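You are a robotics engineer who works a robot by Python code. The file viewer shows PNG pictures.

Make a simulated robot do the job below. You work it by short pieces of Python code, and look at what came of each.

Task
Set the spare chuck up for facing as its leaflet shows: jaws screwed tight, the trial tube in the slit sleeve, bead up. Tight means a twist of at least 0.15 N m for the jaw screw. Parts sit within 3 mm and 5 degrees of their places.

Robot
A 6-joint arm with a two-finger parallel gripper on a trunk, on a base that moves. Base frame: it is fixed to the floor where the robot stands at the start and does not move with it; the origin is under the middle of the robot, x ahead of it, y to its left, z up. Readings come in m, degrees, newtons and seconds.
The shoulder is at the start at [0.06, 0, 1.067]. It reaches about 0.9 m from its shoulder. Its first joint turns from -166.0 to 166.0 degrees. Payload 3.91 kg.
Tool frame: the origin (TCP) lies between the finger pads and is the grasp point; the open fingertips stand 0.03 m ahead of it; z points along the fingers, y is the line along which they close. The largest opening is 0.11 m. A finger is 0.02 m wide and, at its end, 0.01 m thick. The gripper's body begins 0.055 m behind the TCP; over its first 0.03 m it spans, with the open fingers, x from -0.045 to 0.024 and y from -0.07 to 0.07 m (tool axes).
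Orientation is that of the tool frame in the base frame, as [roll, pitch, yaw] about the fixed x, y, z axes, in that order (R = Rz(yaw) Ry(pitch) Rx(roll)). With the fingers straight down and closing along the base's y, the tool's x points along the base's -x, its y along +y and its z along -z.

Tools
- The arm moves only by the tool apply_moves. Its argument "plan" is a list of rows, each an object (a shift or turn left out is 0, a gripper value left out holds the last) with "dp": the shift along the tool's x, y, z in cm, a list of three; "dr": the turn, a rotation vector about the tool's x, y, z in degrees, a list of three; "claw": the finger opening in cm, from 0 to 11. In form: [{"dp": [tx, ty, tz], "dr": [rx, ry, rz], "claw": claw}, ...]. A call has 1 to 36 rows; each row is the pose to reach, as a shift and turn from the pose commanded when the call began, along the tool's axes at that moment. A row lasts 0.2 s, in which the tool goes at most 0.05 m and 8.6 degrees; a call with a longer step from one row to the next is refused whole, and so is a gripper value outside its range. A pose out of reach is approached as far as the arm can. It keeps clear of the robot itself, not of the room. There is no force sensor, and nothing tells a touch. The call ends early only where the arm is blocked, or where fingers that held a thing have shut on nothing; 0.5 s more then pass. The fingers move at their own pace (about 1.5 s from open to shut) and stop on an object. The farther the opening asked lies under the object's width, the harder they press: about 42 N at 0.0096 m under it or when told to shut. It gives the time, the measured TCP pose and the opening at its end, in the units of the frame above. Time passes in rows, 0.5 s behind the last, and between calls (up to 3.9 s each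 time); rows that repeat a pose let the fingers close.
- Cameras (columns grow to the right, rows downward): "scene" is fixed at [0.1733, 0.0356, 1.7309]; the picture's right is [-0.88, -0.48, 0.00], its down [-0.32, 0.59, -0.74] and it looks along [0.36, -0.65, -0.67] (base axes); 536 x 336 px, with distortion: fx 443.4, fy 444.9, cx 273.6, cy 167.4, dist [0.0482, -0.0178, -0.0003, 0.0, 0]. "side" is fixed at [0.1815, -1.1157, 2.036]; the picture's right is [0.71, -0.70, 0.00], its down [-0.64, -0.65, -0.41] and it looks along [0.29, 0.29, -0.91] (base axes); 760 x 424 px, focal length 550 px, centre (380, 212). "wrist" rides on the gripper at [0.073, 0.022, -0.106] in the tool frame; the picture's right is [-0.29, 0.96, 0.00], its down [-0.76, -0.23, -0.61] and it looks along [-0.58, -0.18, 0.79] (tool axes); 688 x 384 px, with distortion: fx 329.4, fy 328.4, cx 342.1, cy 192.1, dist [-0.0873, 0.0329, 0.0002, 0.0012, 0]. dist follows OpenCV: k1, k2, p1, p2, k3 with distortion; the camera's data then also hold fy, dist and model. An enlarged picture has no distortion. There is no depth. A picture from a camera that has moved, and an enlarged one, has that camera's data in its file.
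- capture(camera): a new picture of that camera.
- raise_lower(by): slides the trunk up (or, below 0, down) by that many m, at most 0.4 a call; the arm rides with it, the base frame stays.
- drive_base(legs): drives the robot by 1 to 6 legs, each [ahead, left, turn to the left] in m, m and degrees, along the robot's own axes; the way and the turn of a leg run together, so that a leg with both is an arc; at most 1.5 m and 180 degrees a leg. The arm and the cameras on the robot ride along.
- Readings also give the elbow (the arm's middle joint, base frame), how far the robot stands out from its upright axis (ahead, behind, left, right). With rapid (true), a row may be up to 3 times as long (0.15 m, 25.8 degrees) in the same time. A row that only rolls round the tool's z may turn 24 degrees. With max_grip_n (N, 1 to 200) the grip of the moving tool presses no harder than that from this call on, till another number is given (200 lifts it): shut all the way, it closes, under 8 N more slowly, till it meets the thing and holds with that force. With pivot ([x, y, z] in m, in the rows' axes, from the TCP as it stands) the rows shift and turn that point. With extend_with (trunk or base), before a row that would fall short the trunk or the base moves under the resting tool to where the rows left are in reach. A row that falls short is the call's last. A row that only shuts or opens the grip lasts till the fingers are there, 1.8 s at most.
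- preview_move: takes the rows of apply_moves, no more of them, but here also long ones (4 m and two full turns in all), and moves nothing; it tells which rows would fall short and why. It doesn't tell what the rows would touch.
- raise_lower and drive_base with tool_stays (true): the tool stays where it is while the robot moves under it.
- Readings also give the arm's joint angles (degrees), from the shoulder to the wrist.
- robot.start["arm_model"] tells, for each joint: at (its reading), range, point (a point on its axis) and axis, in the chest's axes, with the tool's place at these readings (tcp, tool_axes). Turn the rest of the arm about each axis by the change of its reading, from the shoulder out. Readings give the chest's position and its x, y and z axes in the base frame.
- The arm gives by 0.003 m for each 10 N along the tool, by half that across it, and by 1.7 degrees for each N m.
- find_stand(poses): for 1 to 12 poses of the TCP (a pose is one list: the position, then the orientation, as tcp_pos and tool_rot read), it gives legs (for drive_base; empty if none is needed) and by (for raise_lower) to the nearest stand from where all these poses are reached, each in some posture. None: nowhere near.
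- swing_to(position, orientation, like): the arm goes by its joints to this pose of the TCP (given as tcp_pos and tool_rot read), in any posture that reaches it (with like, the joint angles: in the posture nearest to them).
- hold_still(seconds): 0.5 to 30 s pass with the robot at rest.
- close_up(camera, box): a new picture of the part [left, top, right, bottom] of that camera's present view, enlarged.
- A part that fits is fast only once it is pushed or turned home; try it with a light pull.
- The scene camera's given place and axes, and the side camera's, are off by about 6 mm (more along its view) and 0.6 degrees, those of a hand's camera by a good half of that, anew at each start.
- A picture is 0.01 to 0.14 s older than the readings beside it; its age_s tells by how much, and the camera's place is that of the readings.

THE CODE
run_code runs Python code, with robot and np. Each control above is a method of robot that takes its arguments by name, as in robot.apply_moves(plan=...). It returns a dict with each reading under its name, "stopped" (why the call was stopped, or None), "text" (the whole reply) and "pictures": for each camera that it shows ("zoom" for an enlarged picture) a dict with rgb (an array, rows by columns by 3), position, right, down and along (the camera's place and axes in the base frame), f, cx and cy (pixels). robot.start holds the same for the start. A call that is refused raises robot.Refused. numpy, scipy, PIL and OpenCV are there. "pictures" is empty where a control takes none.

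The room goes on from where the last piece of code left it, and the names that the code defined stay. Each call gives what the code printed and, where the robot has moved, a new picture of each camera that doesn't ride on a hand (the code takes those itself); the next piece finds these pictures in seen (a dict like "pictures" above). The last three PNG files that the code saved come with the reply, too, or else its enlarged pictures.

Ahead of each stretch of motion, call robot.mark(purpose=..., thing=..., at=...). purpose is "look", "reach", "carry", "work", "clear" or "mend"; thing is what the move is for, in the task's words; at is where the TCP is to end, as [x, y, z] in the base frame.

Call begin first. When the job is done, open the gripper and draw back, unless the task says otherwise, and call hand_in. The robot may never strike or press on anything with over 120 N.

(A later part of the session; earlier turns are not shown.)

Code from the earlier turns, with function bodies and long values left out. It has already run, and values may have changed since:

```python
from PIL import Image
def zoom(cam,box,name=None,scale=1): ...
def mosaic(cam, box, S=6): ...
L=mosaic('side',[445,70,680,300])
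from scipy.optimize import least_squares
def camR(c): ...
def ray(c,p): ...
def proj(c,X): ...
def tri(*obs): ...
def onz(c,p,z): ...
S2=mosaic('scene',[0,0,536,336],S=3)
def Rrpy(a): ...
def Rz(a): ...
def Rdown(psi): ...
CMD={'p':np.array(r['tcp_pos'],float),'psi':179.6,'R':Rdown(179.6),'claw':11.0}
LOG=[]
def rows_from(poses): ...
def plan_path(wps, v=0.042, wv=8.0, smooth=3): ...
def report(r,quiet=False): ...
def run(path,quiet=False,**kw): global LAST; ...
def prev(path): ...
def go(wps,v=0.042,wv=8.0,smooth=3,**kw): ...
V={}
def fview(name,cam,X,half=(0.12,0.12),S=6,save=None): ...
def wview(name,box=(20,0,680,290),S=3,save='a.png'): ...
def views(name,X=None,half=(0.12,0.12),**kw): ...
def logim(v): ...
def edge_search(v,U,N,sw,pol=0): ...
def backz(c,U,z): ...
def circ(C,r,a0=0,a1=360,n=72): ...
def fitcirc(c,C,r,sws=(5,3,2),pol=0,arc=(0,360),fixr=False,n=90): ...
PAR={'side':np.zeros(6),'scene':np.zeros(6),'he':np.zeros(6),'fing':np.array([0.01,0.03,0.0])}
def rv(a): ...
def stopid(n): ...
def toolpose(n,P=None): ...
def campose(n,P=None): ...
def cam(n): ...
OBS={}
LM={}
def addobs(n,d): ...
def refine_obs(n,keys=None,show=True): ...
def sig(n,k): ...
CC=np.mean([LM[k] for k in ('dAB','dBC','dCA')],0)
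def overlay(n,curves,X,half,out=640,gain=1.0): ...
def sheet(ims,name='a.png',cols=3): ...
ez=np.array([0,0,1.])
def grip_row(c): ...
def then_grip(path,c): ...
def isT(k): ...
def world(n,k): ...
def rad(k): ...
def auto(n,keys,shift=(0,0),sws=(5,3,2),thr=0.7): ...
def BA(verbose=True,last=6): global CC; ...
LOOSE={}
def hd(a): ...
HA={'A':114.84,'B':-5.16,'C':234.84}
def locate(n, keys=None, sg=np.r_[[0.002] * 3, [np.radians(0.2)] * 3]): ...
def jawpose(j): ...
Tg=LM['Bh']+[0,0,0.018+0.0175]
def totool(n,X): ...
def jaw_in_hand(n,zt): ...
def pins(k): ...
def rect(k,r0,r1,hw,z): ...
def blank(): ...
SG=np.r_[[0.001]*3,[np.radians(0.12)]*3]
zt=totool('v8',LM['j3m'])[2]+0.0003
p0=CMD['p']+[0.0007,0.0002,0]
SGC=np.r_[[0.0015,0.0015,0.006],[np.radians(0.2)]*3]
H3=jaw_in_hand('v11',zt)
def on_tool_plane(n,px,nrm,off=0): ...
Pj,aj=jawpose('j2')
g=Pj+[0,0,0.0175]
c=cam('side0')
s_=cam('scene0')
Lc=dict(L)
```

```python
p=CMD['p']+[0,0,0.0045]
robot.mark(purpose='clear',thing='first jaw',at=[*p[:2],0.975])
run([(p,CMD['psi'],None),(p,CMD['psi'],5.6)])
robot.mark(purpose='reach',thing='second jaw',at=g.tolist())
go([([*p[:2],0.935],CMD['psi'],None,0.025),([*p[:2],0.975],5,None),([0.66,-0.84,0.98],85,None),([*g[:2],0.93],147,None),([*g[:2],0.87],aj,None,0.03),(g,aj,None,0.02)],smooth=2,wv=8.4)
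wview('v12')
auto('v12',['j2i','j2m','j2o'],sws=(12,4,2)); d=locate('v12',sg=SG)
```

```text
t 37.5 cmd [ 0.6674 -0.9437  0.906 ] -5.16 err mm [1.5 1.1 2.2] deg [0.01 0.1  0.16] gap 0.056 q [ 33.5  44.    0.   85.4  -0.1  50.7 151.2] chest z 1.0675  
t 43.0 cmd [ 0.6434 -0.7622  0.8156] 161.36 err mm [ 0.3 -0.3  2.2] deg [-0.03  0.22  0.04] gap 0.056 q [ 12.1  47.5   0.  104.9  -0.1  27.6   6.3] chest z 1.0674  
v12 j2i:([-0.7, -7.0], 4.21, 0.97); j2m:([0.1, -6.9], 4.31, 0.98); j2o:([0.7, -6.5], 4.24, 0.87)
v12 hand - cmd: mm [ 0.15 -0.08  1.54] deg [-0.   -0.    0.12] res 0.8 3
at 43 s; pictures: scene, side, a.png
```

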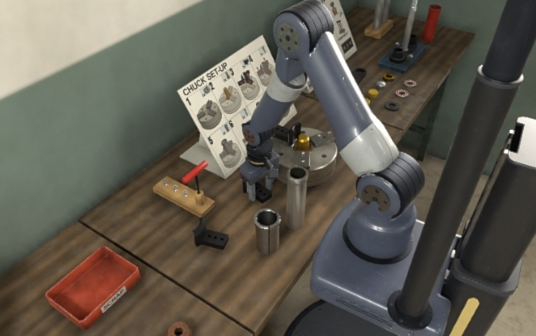

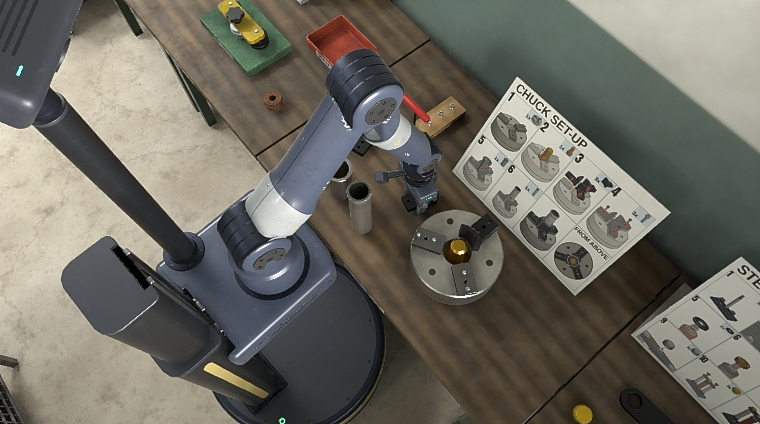

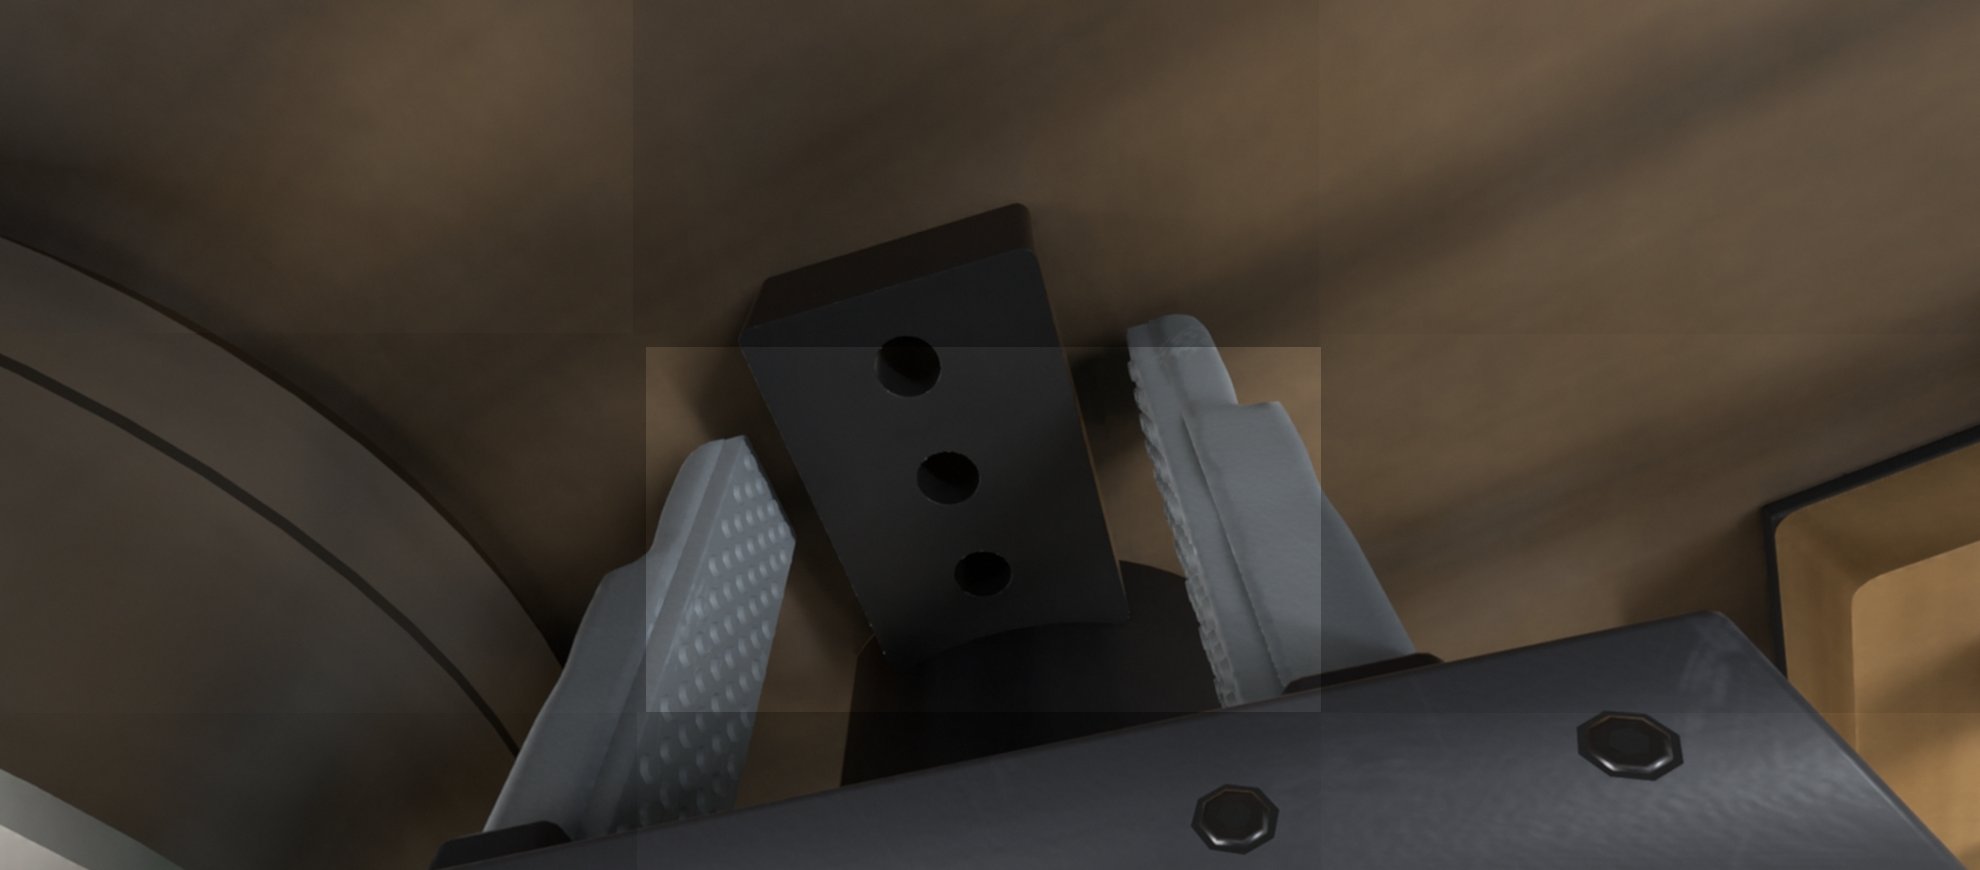

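```python
run(grip_row(2.5))
zt=totool('v12',LM['j2m'])[2]
Tg=LM['Ah']+[0,0,0.018+zt]
robot.mark(purpose='carry',thing='second jaw',at=Tg.tolist())
go([([*g[:2],0.90],aj,None),([*g[:2],0.975],aj-10,None),([*Tg[:2],0.975],HA['A'],None),(Tg+[0,0,0.027],HA['A'],None,0.02),(Tg+[0,0,0.0175],HA['A'],None,0.006)],smooth=2)
views('v13',X=Tg)
```

```text
t 43.8 cmd [ 0.6434 -0.7622  0.8156] 161.36 err mm [-0.1  2.2  1. ] deg [-0.03  0.22 -0.06] gap 0.04 q [ 12.   47.5   0.  105.   -0.1  27.5   6.4] chest z 1.0674  
t 47.0 cmd [ 0.5618 -0.8697  0.926 ] 114.84 err mm [-0.2  1.3  2.3] deg [0.18 0.08 0.16] gap 0.04 q [ 33.   27.5   0.  110.7   0.2  41.9  31.5] chest z 1.0674
at 47 s; pictures: scene, side, a.png, b.png
```

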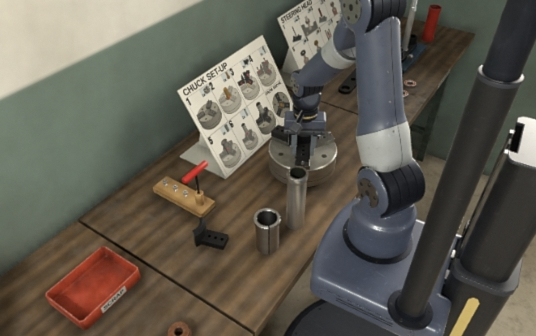

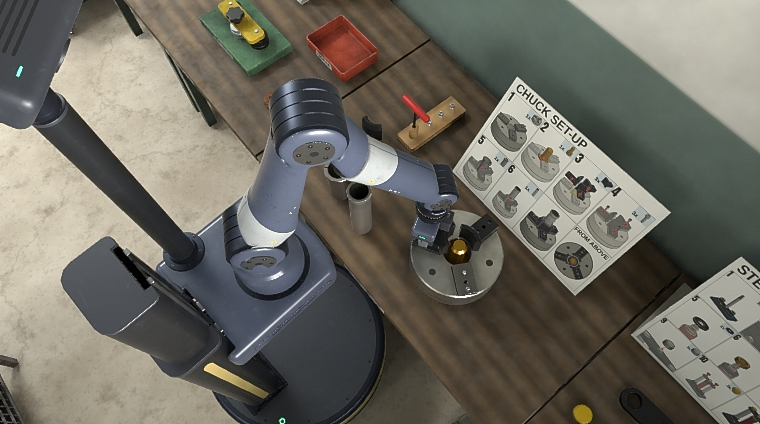

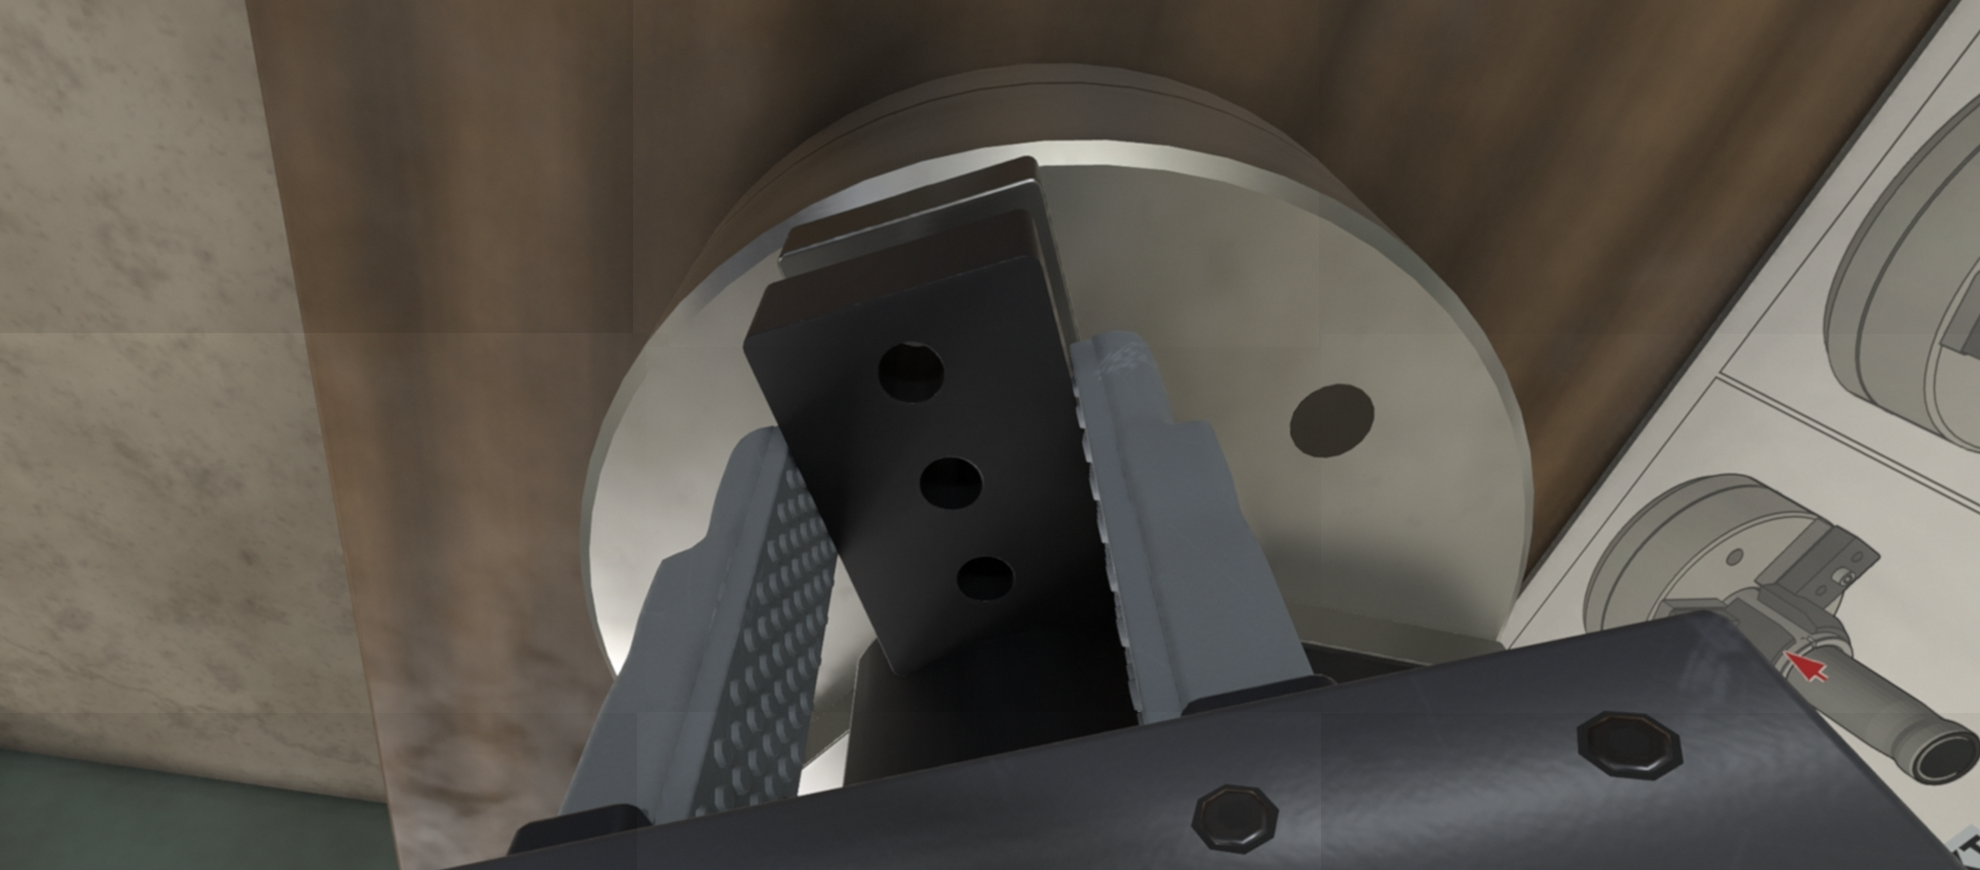

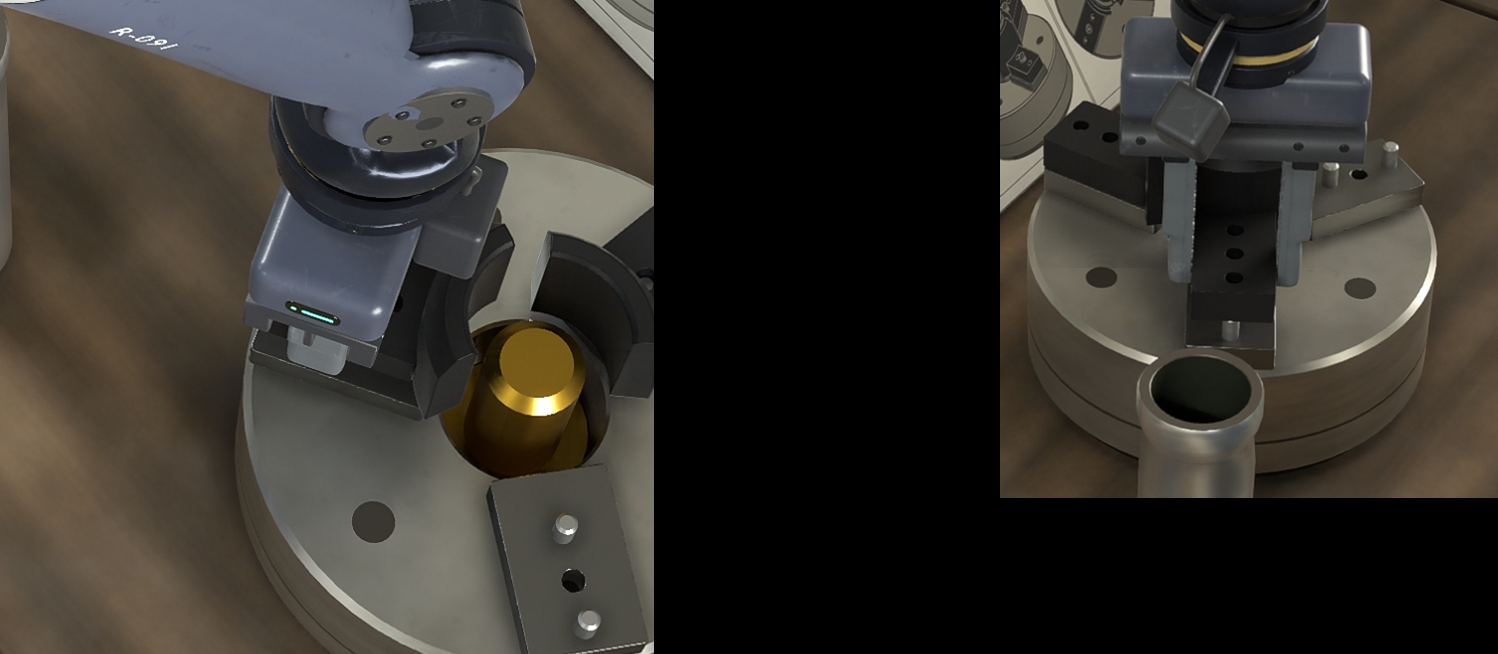

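```python
for n in ('v1','v5','v6','v9','v10','v11','side0'):
    f=fitcirc(cam(n),CC-[0,0,0.0005],0.1018,sws=(4,2,2),n=360); print(n,np.round((f['C']-CC)*1000,2),round(f['r']*1000,2),round(f['inl'],2))
RIM=0.1020
def locate2(n,sg=SG,sws=(7,3,2),quiet=False):
    ks=[k for (nn,k) in OBS if nn==n and not isT(k)]; X=np.array([LM[k] for k in ks]).reshape(-1,3); U=np.array([OBS[n,k] for k in ks]).reshape(-1,2); ss=np.array([sig(n,k) for k in ks]); v=V[n]
    C0=CC-[0,0,0.0005]; d=PAR.get(stopid(n),np.zeros(6))
    for sw in sws:
        c=cam(n); Q=proj(c,circ(C0,RIM,n=360)); N=proj(c,circ(C0,RIM+0.001,n=360))-Q; N/=np.linalg.norm(N,axis=1)[:,None]
        E,_,_=edge_search(c,Q,N,sw); D=np.c_[(E[:,0]-v['cx'])/v['f'],(E[:,1]-v['cy'])/v['f'],np.ones(len(E))]
        def f(d):
            P=dict(PAR); P[stopid(n)]=d; p,R=campose(n,P); q=(X-p)@R; W=D@R.T; Y=p+W*((C0[2]-p[2])/W[:,2])[:,None]
            return np.r_[((np.c_[v['cx']+v['f']*q[:,0]/q[:,2],v['cy']+v['f']*q[:,1]/q[:,2]]-U)/ss[:,None]).ravel(),d/sg,0.5*np.tanh((np.hypot(*(Y-C0)[:,:2].T)-RIM)/(0.0001*sw))]
        s=least_squares(f,d,x_scale=1e-3); d=s.x; PAR[stopid(n)]=d
    if not quiet: print(n,'hand - cmd: mm',np.round(d[:3]*1000,2),'deg',np.round(np.degrees(d[3:]),2),'pt res',np.round(np.abs(s.fun[:2*len(ks)]).max(),1) if ks else '-',len(ks),'rim inl',(np.abs(s.fun[2*len(ks)+6:])<0.25).sum())
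    return d
auto('v13',['dAB'],sws=(12,4,2)); locate('v13',sg=SG); locate2('v13')
H3=jaw_in_hand('v13',zt); print((H3-pins('A'))*1000)
cs=cam('v13_scene'); cw=cam('v13')
for h,pn in zip(H3,pins('A')):
    f=fitcirc(cs,h,0.0043,pol=1,sws=(4,2,2)); X,e=tri((cs,f['px']),(cw,proj(cw,h))); print((f['C']-pn)*1000,f['inl'],(X-pn)*1000,e*1000)
```

```text
v1 [ 0.61  0.07 -0.5 ] 102.25 0.56
v5 [ 0.08 -0.42 -0.5 ] 101.96 0.3
v6 [ 0.05 -0.37 -0.5 ] 102.05 0.31
v9 [-0.1  -0.05 -0.5 ] 101.64 0.51
v10 [-0.3   0.01 -0.5 ] 101.8 0.51
v11 [-0.28  0.02 -0.5 ] 101.81 0.48
side0 [ 0.08  0.02 -0.5 ] 101.82 0.82
v13 dAB:([0.3, 2.8], 7.94, 1.0)
v13 hand - cmd: mm [-0.13  0.42 -0.27] deg [0.01 0.01 0.01] res 0.0 1
v13 hand - cmd: mm [-0.64  0.78  0.43] deg [ 0.01 -0.1   0.07] pt res 0.9 1 rim inl 154
 hole [-18.84   0.05  19.05] 4.28 0.93
 hole [-0.9   0.13 19.05] 4.39 0.91
 hole [17.09  0.21 19.05] 4.31 0.88
[[-0.1938 -0.0556 49.363 ]
 [-0.1181 -0.0881 49.3531]
 [-0.0559 -0.0783 49.3432]]
[-0.0374 -0.769  49.363 ] 0.9666666666666667 [-0.4349  0.5247 50.3391] 0.17665584801160217
[ 0.0548 -1.0522 49.3531] 1.0 [-0.3657  0.4417 50.4964] 0.23196737765607214
[ 0.0491 -0.9998 49.3432] 1.0 [-0.2421  0.2097 50.2659] 0.23029979888497845
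at 47 s; pictures: none, as the robot has not moved
```

```python
RIM=0.10175
def seat_jaw(dxy,drop):
    p0=CMD['p']+[*dxy,0]
    go([(p0-[0,0,0.003],CMD['psi'],None,0.003),(p0-[0,0,drop-0.008],CMD['psi'],None)],v=0.004,smooth=1)
    if LOG[-1]['e'][2]<0.0045:
        go([(p0-[0,0,drop+0.0035],CMD['psi'],None)],v=0.005,smooth=1)
seat_jaw([0.0002,-0.0002],0.0183)
views('v14',X=Tg)
PAR['pose:v14']=np.array([0,0,LOG[-1]['e'][2]-0.0015,0,0,0.])
auto('v14',['dAB'],sws=(12,4,2)); locate2('v14',sg=SGC); LOOSE['pose:v14']=np.array([3,3,20,3,3,2])
H3=jaw_in_hand('v14',zt); print((H3-pins('A'))*1000)
```

```text
t 48.1 cmd [ 0.562  -0.8699  0.9157] 114.84 err mm [1.5 1.8 1.5] deg [0.27 0.13 0.16] gap 0.04 q [ 32.9  29.2   0.  110.9   0.2  40.2  31.6] chest z 1.0673  
t 49.2 cmd [ 0.562  -0.8699  0.9042] 114.84 err mm [-0.   2.3  4.9] deg [-0.04  0.09  0.06] gap 0.04 q [ 32.9  30.3   0.  111.3  -0.1  38.3  31.8] chest z 1.0678  
v14 dAB:([-2.3, 1.1], 7.91, 1.0)
v14 hand - cmd: mm [-0.18  0.56  4.03] deg [ 0.07 -0.09  0.04] pt res 0.0 1 rim inl 166
 hole [-18.83   0.05  19.05] 4.3 0.89
 hole [-0.91  0.12 19.05] 4.39 0.89
 hole [17.09  0.19 19.05] 4.34 0.7
[[ 0.4505 -0.4524 31.1512]
 [ 0.541  -0.4967 31.1596]
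 [ 0.5932 -0.4683 31.1681]]
at 49 s; pictures: scene, side, a.png, b.png
```

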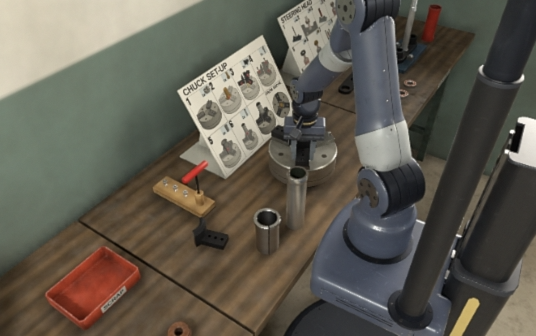

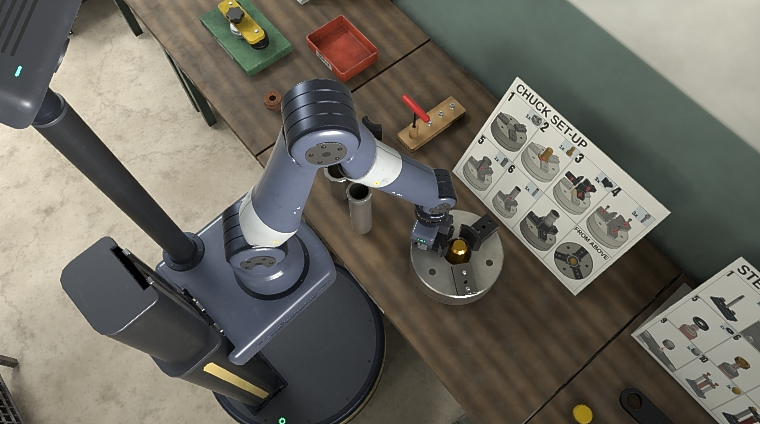

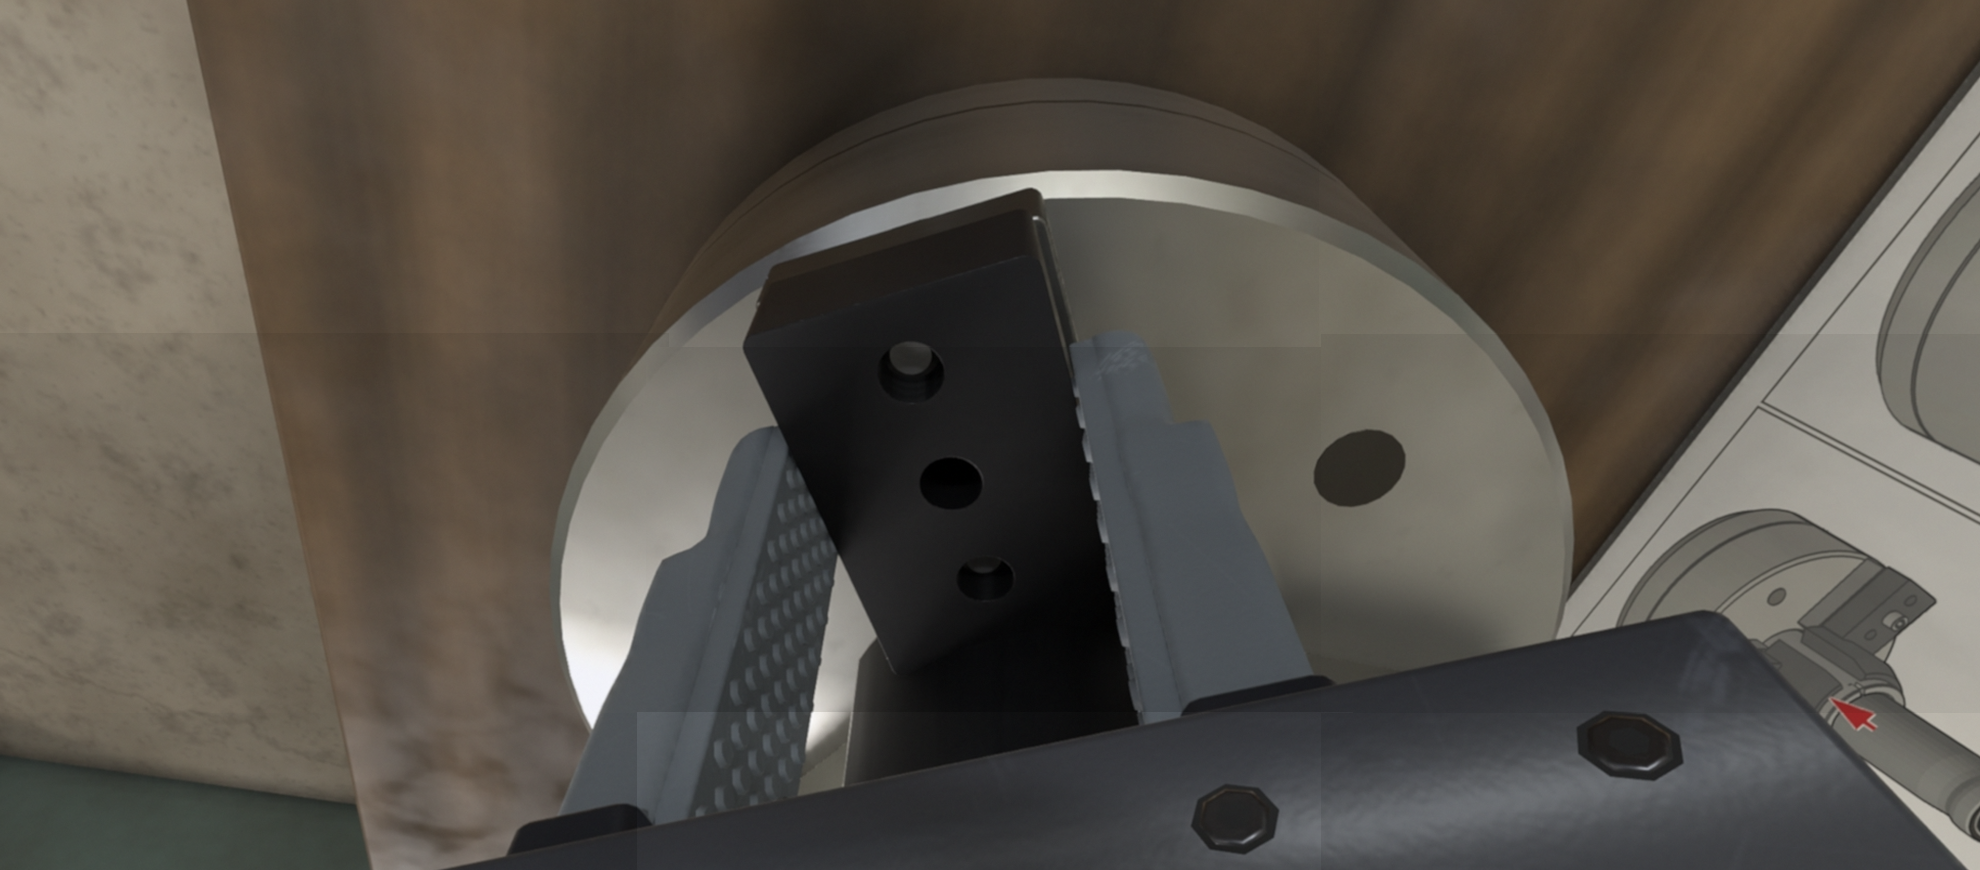

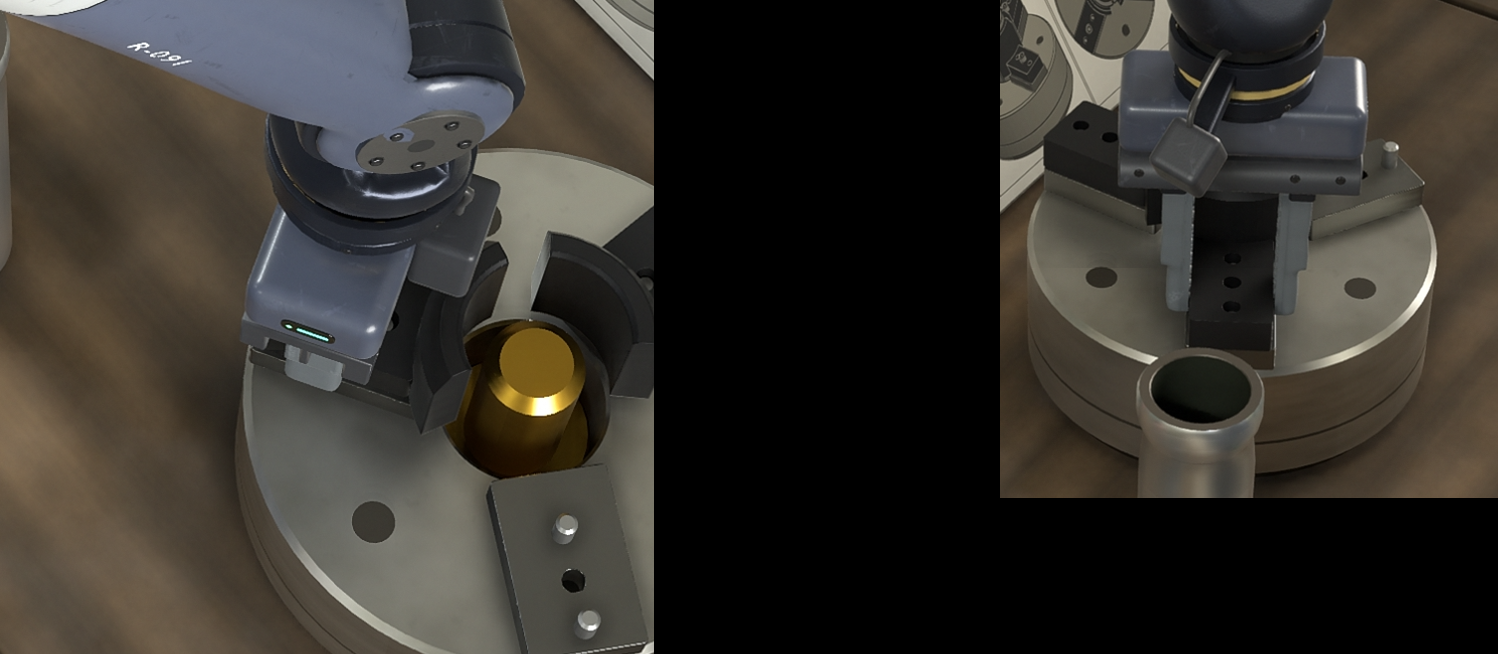

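```python
Pj,aj=jawpose('j1'); g=Pj+[0,0,0.0170]
p=CMD['p']+[0,0,0.0035]
robot.mark(purpose='clear',thing='second jaw',at=[*p[:2],0.965])
run([(p,CMD['psi'],None),(p,CMD['psi'],5.6)])
robot.mark(purpose='reach',thing='third jaw',at=g.tolist())
go([([*p[:2],0.935],CMD['psi'],None,0.025),([*p[:2],0.97],118,None),([*g[:2],0.95],186,None),([*g[:2],0.87],aj,None,0.035),(g,aj,None,0.02)],smooth=2,wv=8.4)
wview('v15')
auto('v15',['j1i','j1m','j1o'],sws=(12,4,2)); d=locate('v15',sg=SG)
```

```text
t 49.9 cmd [ 0.562  -0.8699  0.9077] 114.84 err mm [0.3 0.8 2.1] deg [-0.04  0.09  0.06] gap 0.0558 q [ 33.1  30.4   0.  111.2  -0.1  38.4  31.6] chest z 1.0675  
t 54.0 cmd [ 0.6617 -0.555   0.8152] 191.06 err mm [1.9 1.6 1.4] deg [-0.04  0.2  -0.06] gap 0.0558 q [-18.4  49.7   0.   99.    0.2  31.3   6.9] chest z 1.0665  
v15 j1i:([-6.1, -7.4], 4.21, 1.0); j1m:([-6.8, -7.7], 4.34, 0.99); j1o:([-7.0, -7.7], 4.25, 1.0)
v15 hand - cmd: mm [0.66 0.88 1.1 ] deg [ 0.   -0.01 -0.02] res 0.8 3
at 54 s; pictures: scene, side, a.png
```

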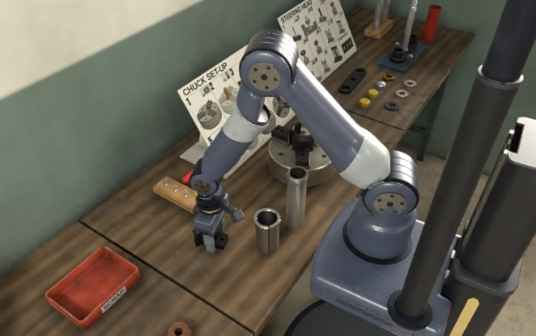

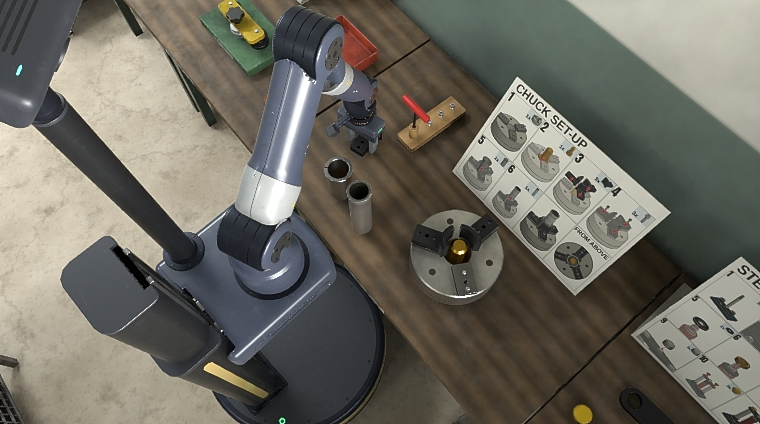

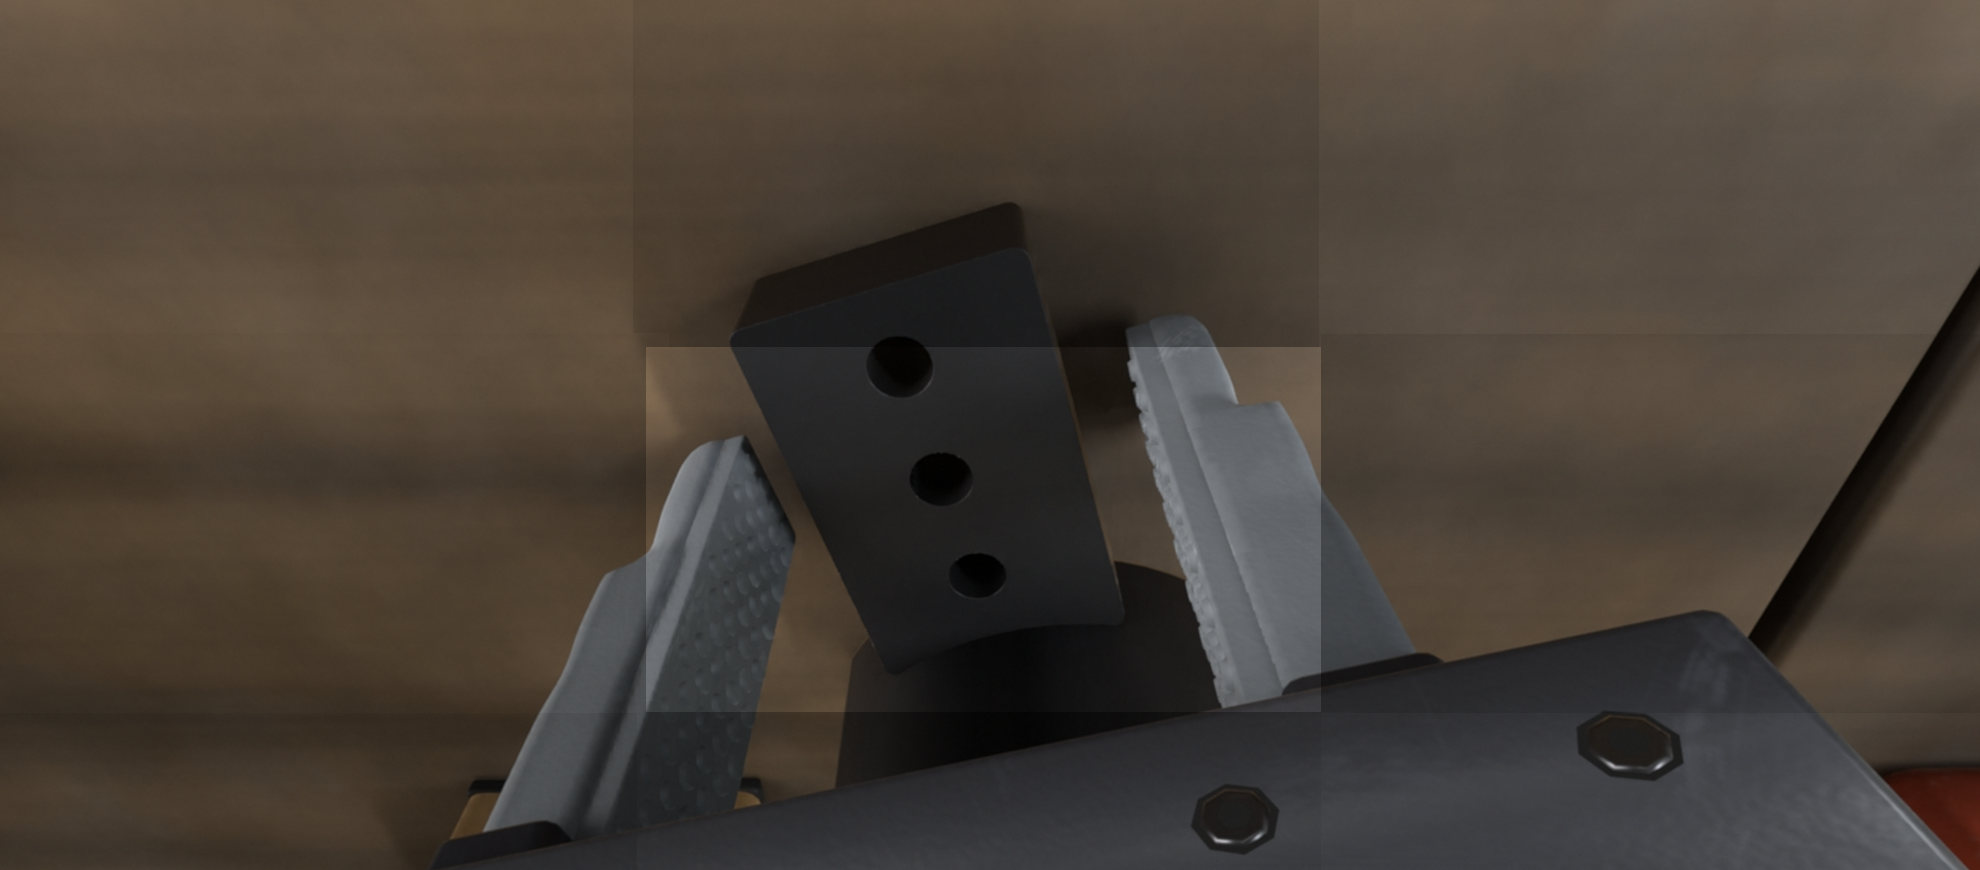

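```python
run(grip_row(2.5))
zt=totool('v15',LM['j1m'])[2]-0.0004
Tg=LM['Ch']+[0,0,0.018+zt]
robot.mark(purpose='carry',thing='third jaw',at=Tg.tolist())
go([([*g[:2],0.90],aj,None),([0.655,-0.60,0.985],aj+6,None),([*Tg[:2],0.995],HA['C'],None),(Tg+[0,0,0.027],HA['C'],None,0.025),(Tg+[0,0,0.0175],HA['C'],None,0.006)],smooth=2)
views('v16',X=Tg)
auto('v16',['dCA'],sws=(12,4,2)); locate2('v16')
H3=jaw_in_hand('v16',zt); print((H3-pins('C'))*1000)
```

```text
t 54.7 cmd [ 0.6617 -0.555   0.8152] 191.06 err mm [2.7 0.8 0.9] deg [-0.14  0.18 -0.16] gap 0.0401 q [-18.4  49.8   0.   99.    0.1  31.2   7. ] chest z 1.0665  
t 59.1 cmd [ 0.5502 -0.9989  0.9246] 234.84 err mm [1.5 0.5 0.6] deg [-0.12 -0.16 -0.04] gap 0.0401 q [  48.7   36.2    0.    95.9   -0.1   47.7 -103.8] chest z 1.0659  
v16 dCA:([6.2, -2.3], 7.99, 0.99)
v16 hand - cmd: mm [ 0.93 -0.17 -0.5 ] deg [-0.   -0.14 -0.05] pt res 0.4 1 rim inl 177
 hole [-17.82   0.21  17.7 ] 4.27 0.94
 hole [ 0.08  0.26 17.7 ] 4.39 0.92
 hole [18.11  0.3  17.7 ] 4.3 0.87
[[ 0.7888 -0.2044 48.3821]
 [ 0.7851 -0.0826 48.3573]
 [ 0.726  -0.0747 48.3326]]
at 59 s; pictures: scene, side, a.png, b.png
```

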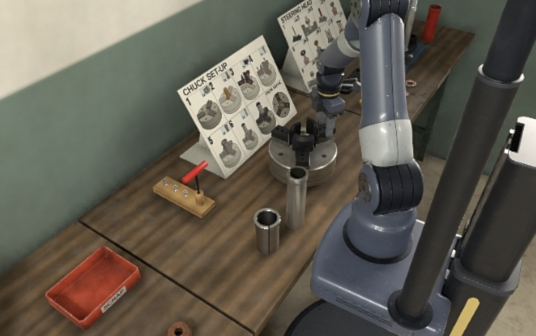

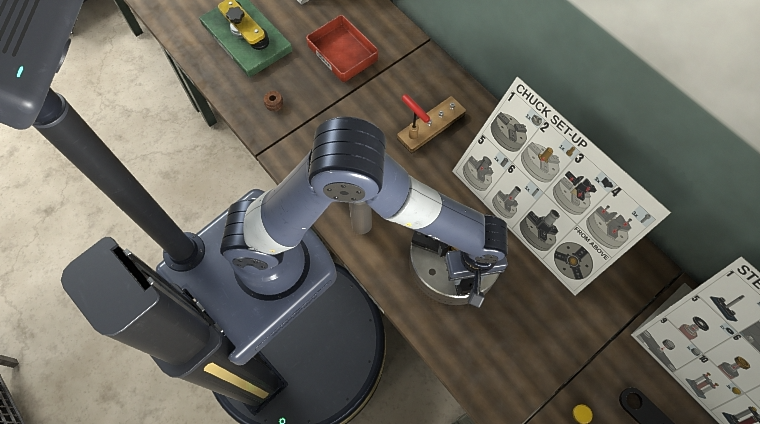

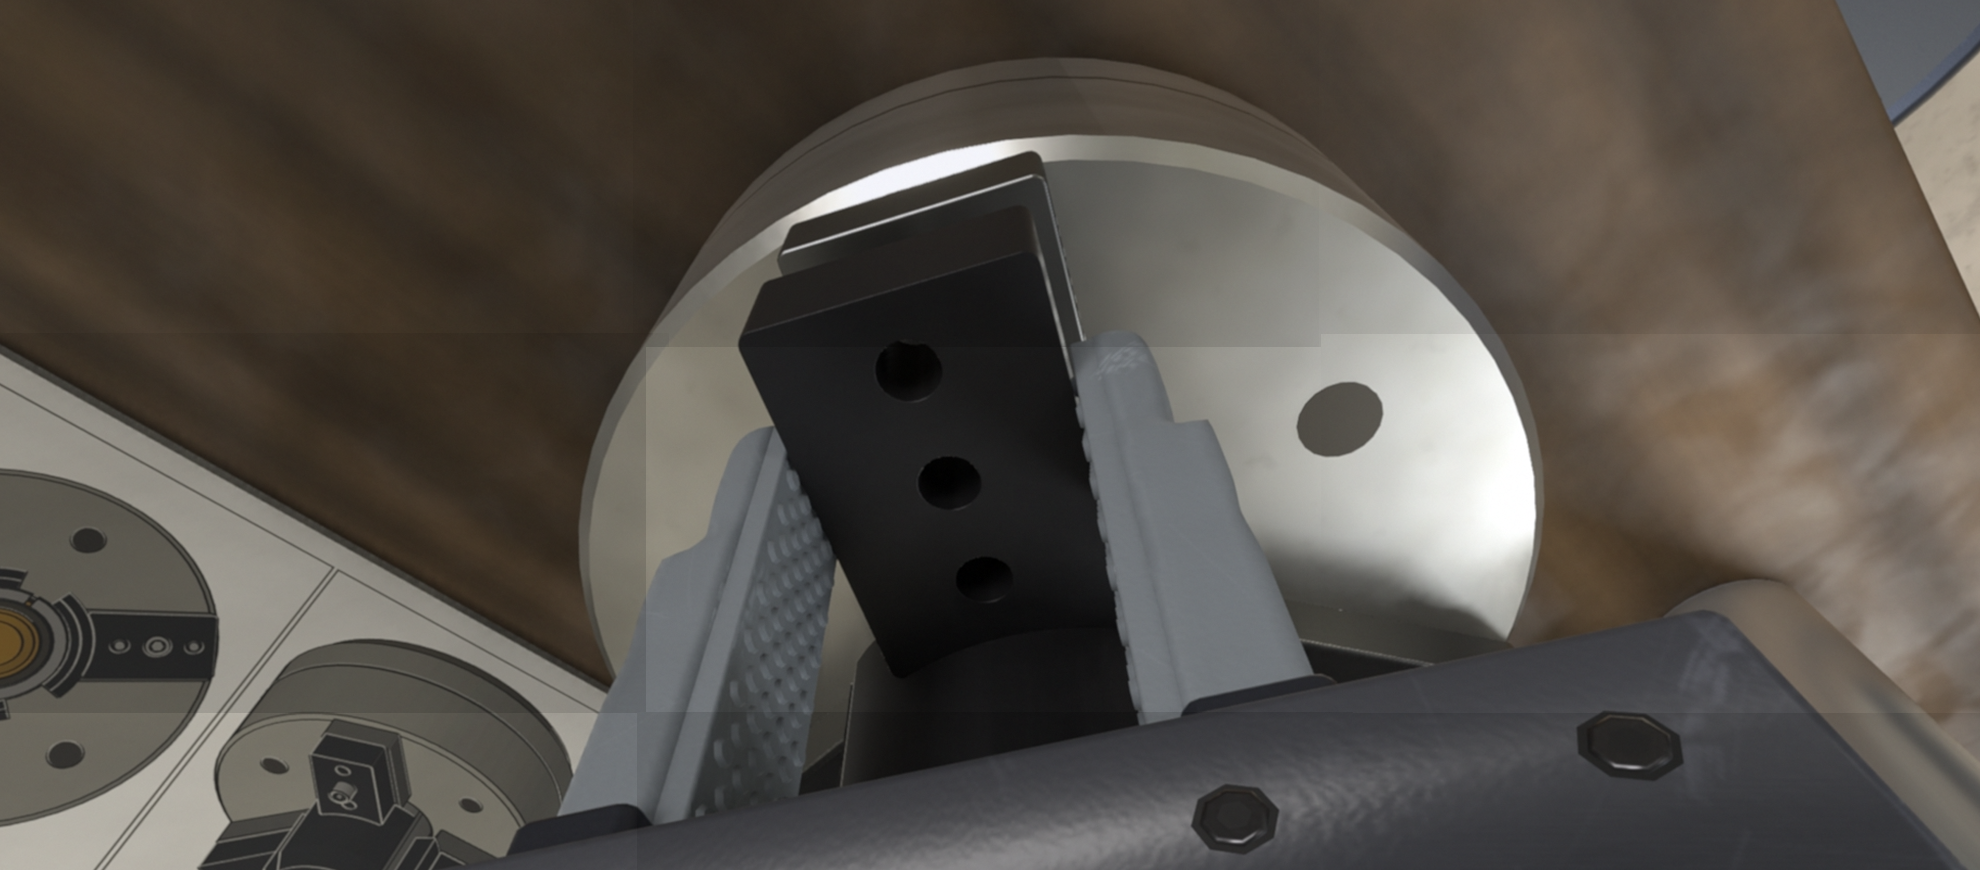

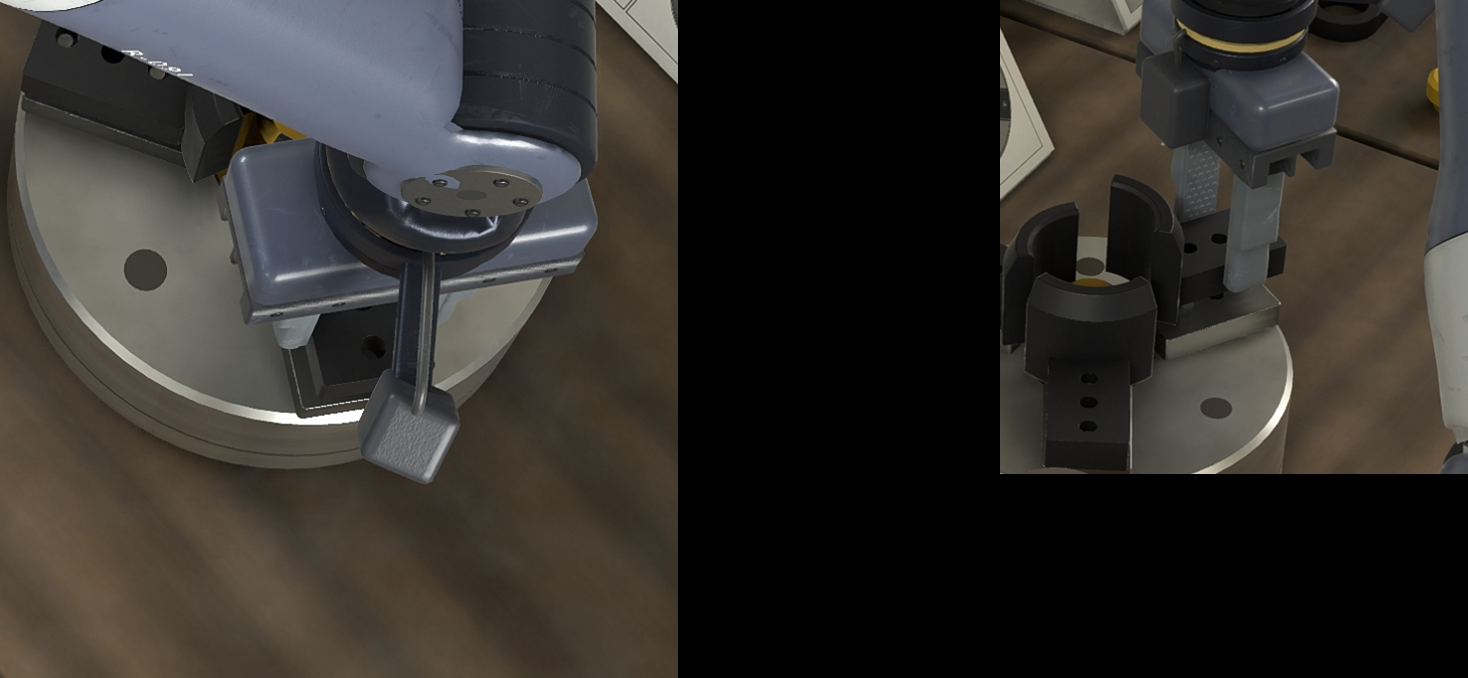

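```python
seat_jaw([-0.0005,0.0001],0.0169)
views('v17',X=Tg)
PAR['pose:v17']=np.array([0,0,LOG[-1]['e'][2]-0.0012,0,0,0.])
auto('v17',['dCA'],sws=(12,4,2)); locate2('v17',sg=SGC); LOOSE['pose:v17']=np.array([3,3,20,3,3,2])
H3=jaw_in_hand('v17',zt); print((H3-pins('C'))*1000)
fview('k_side','side',[0.83,-0.64,0.85]);fview('k_scene','scene',[0.83,-0.64,0.85],half=(0.14,0.14))
ims=[]
for n in ('k_side','k_scene'):
    for k in ('s1','s2','s3'):
        P=LM[k]; ims.append(overlay(n,[circ(P,0.0065,n=24),circ(P-0.008*ez,0.0065,n=24),circ(P-0.018*ez,0.004,n=16)],P-0.008*ez,0.018,out=500))
sheet(ims,'c.png')
```

```text
t 60.2 cmd [ 0.5497 -0.9988  0.9157] 234.84 err mm [ 0.5 -0.2  1.9] deg [-0.12 -0.16 -0.04] gap 0.0401 q [  48.8   37.1    0.    96.4   -0.1   46.3 -103.9] chest z 1.0659  
t 61.2 cmd [ 0.5497 -0.9988  0.9042] 234.84 err mm [ 2.  -0.4  3.7] deg [0.14 0.02 0.06] gap 0.0401 q [  48.9   38.4    0.    96.3    0.1   45.4 -104.2] chest z 1.066  
v17 dCA:([0.1, -5.8], 7.93, 1.0)
v17 hand - cmd: mm [0.61 0.5  2.74] deg [ 0.12  0.04 -0.1 ] pt res 0.1 1 rim inl 168
 hole [-17.77   0.35  17.7 ] 4.2 0.57
 hole [ 0.08  0.26 17.7 ] 4.39 0.92
 hole [18.09  0.29 17.7 ] 4.33 0.64
[[-0.2187  0.6314 31.2269]
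 [-0.0831  0.7173 31.202 ]
 [-0.1436  0.7494 31.177 ]]
at 61 s; pictures: scene, side, a.png, b.png, c.png
```

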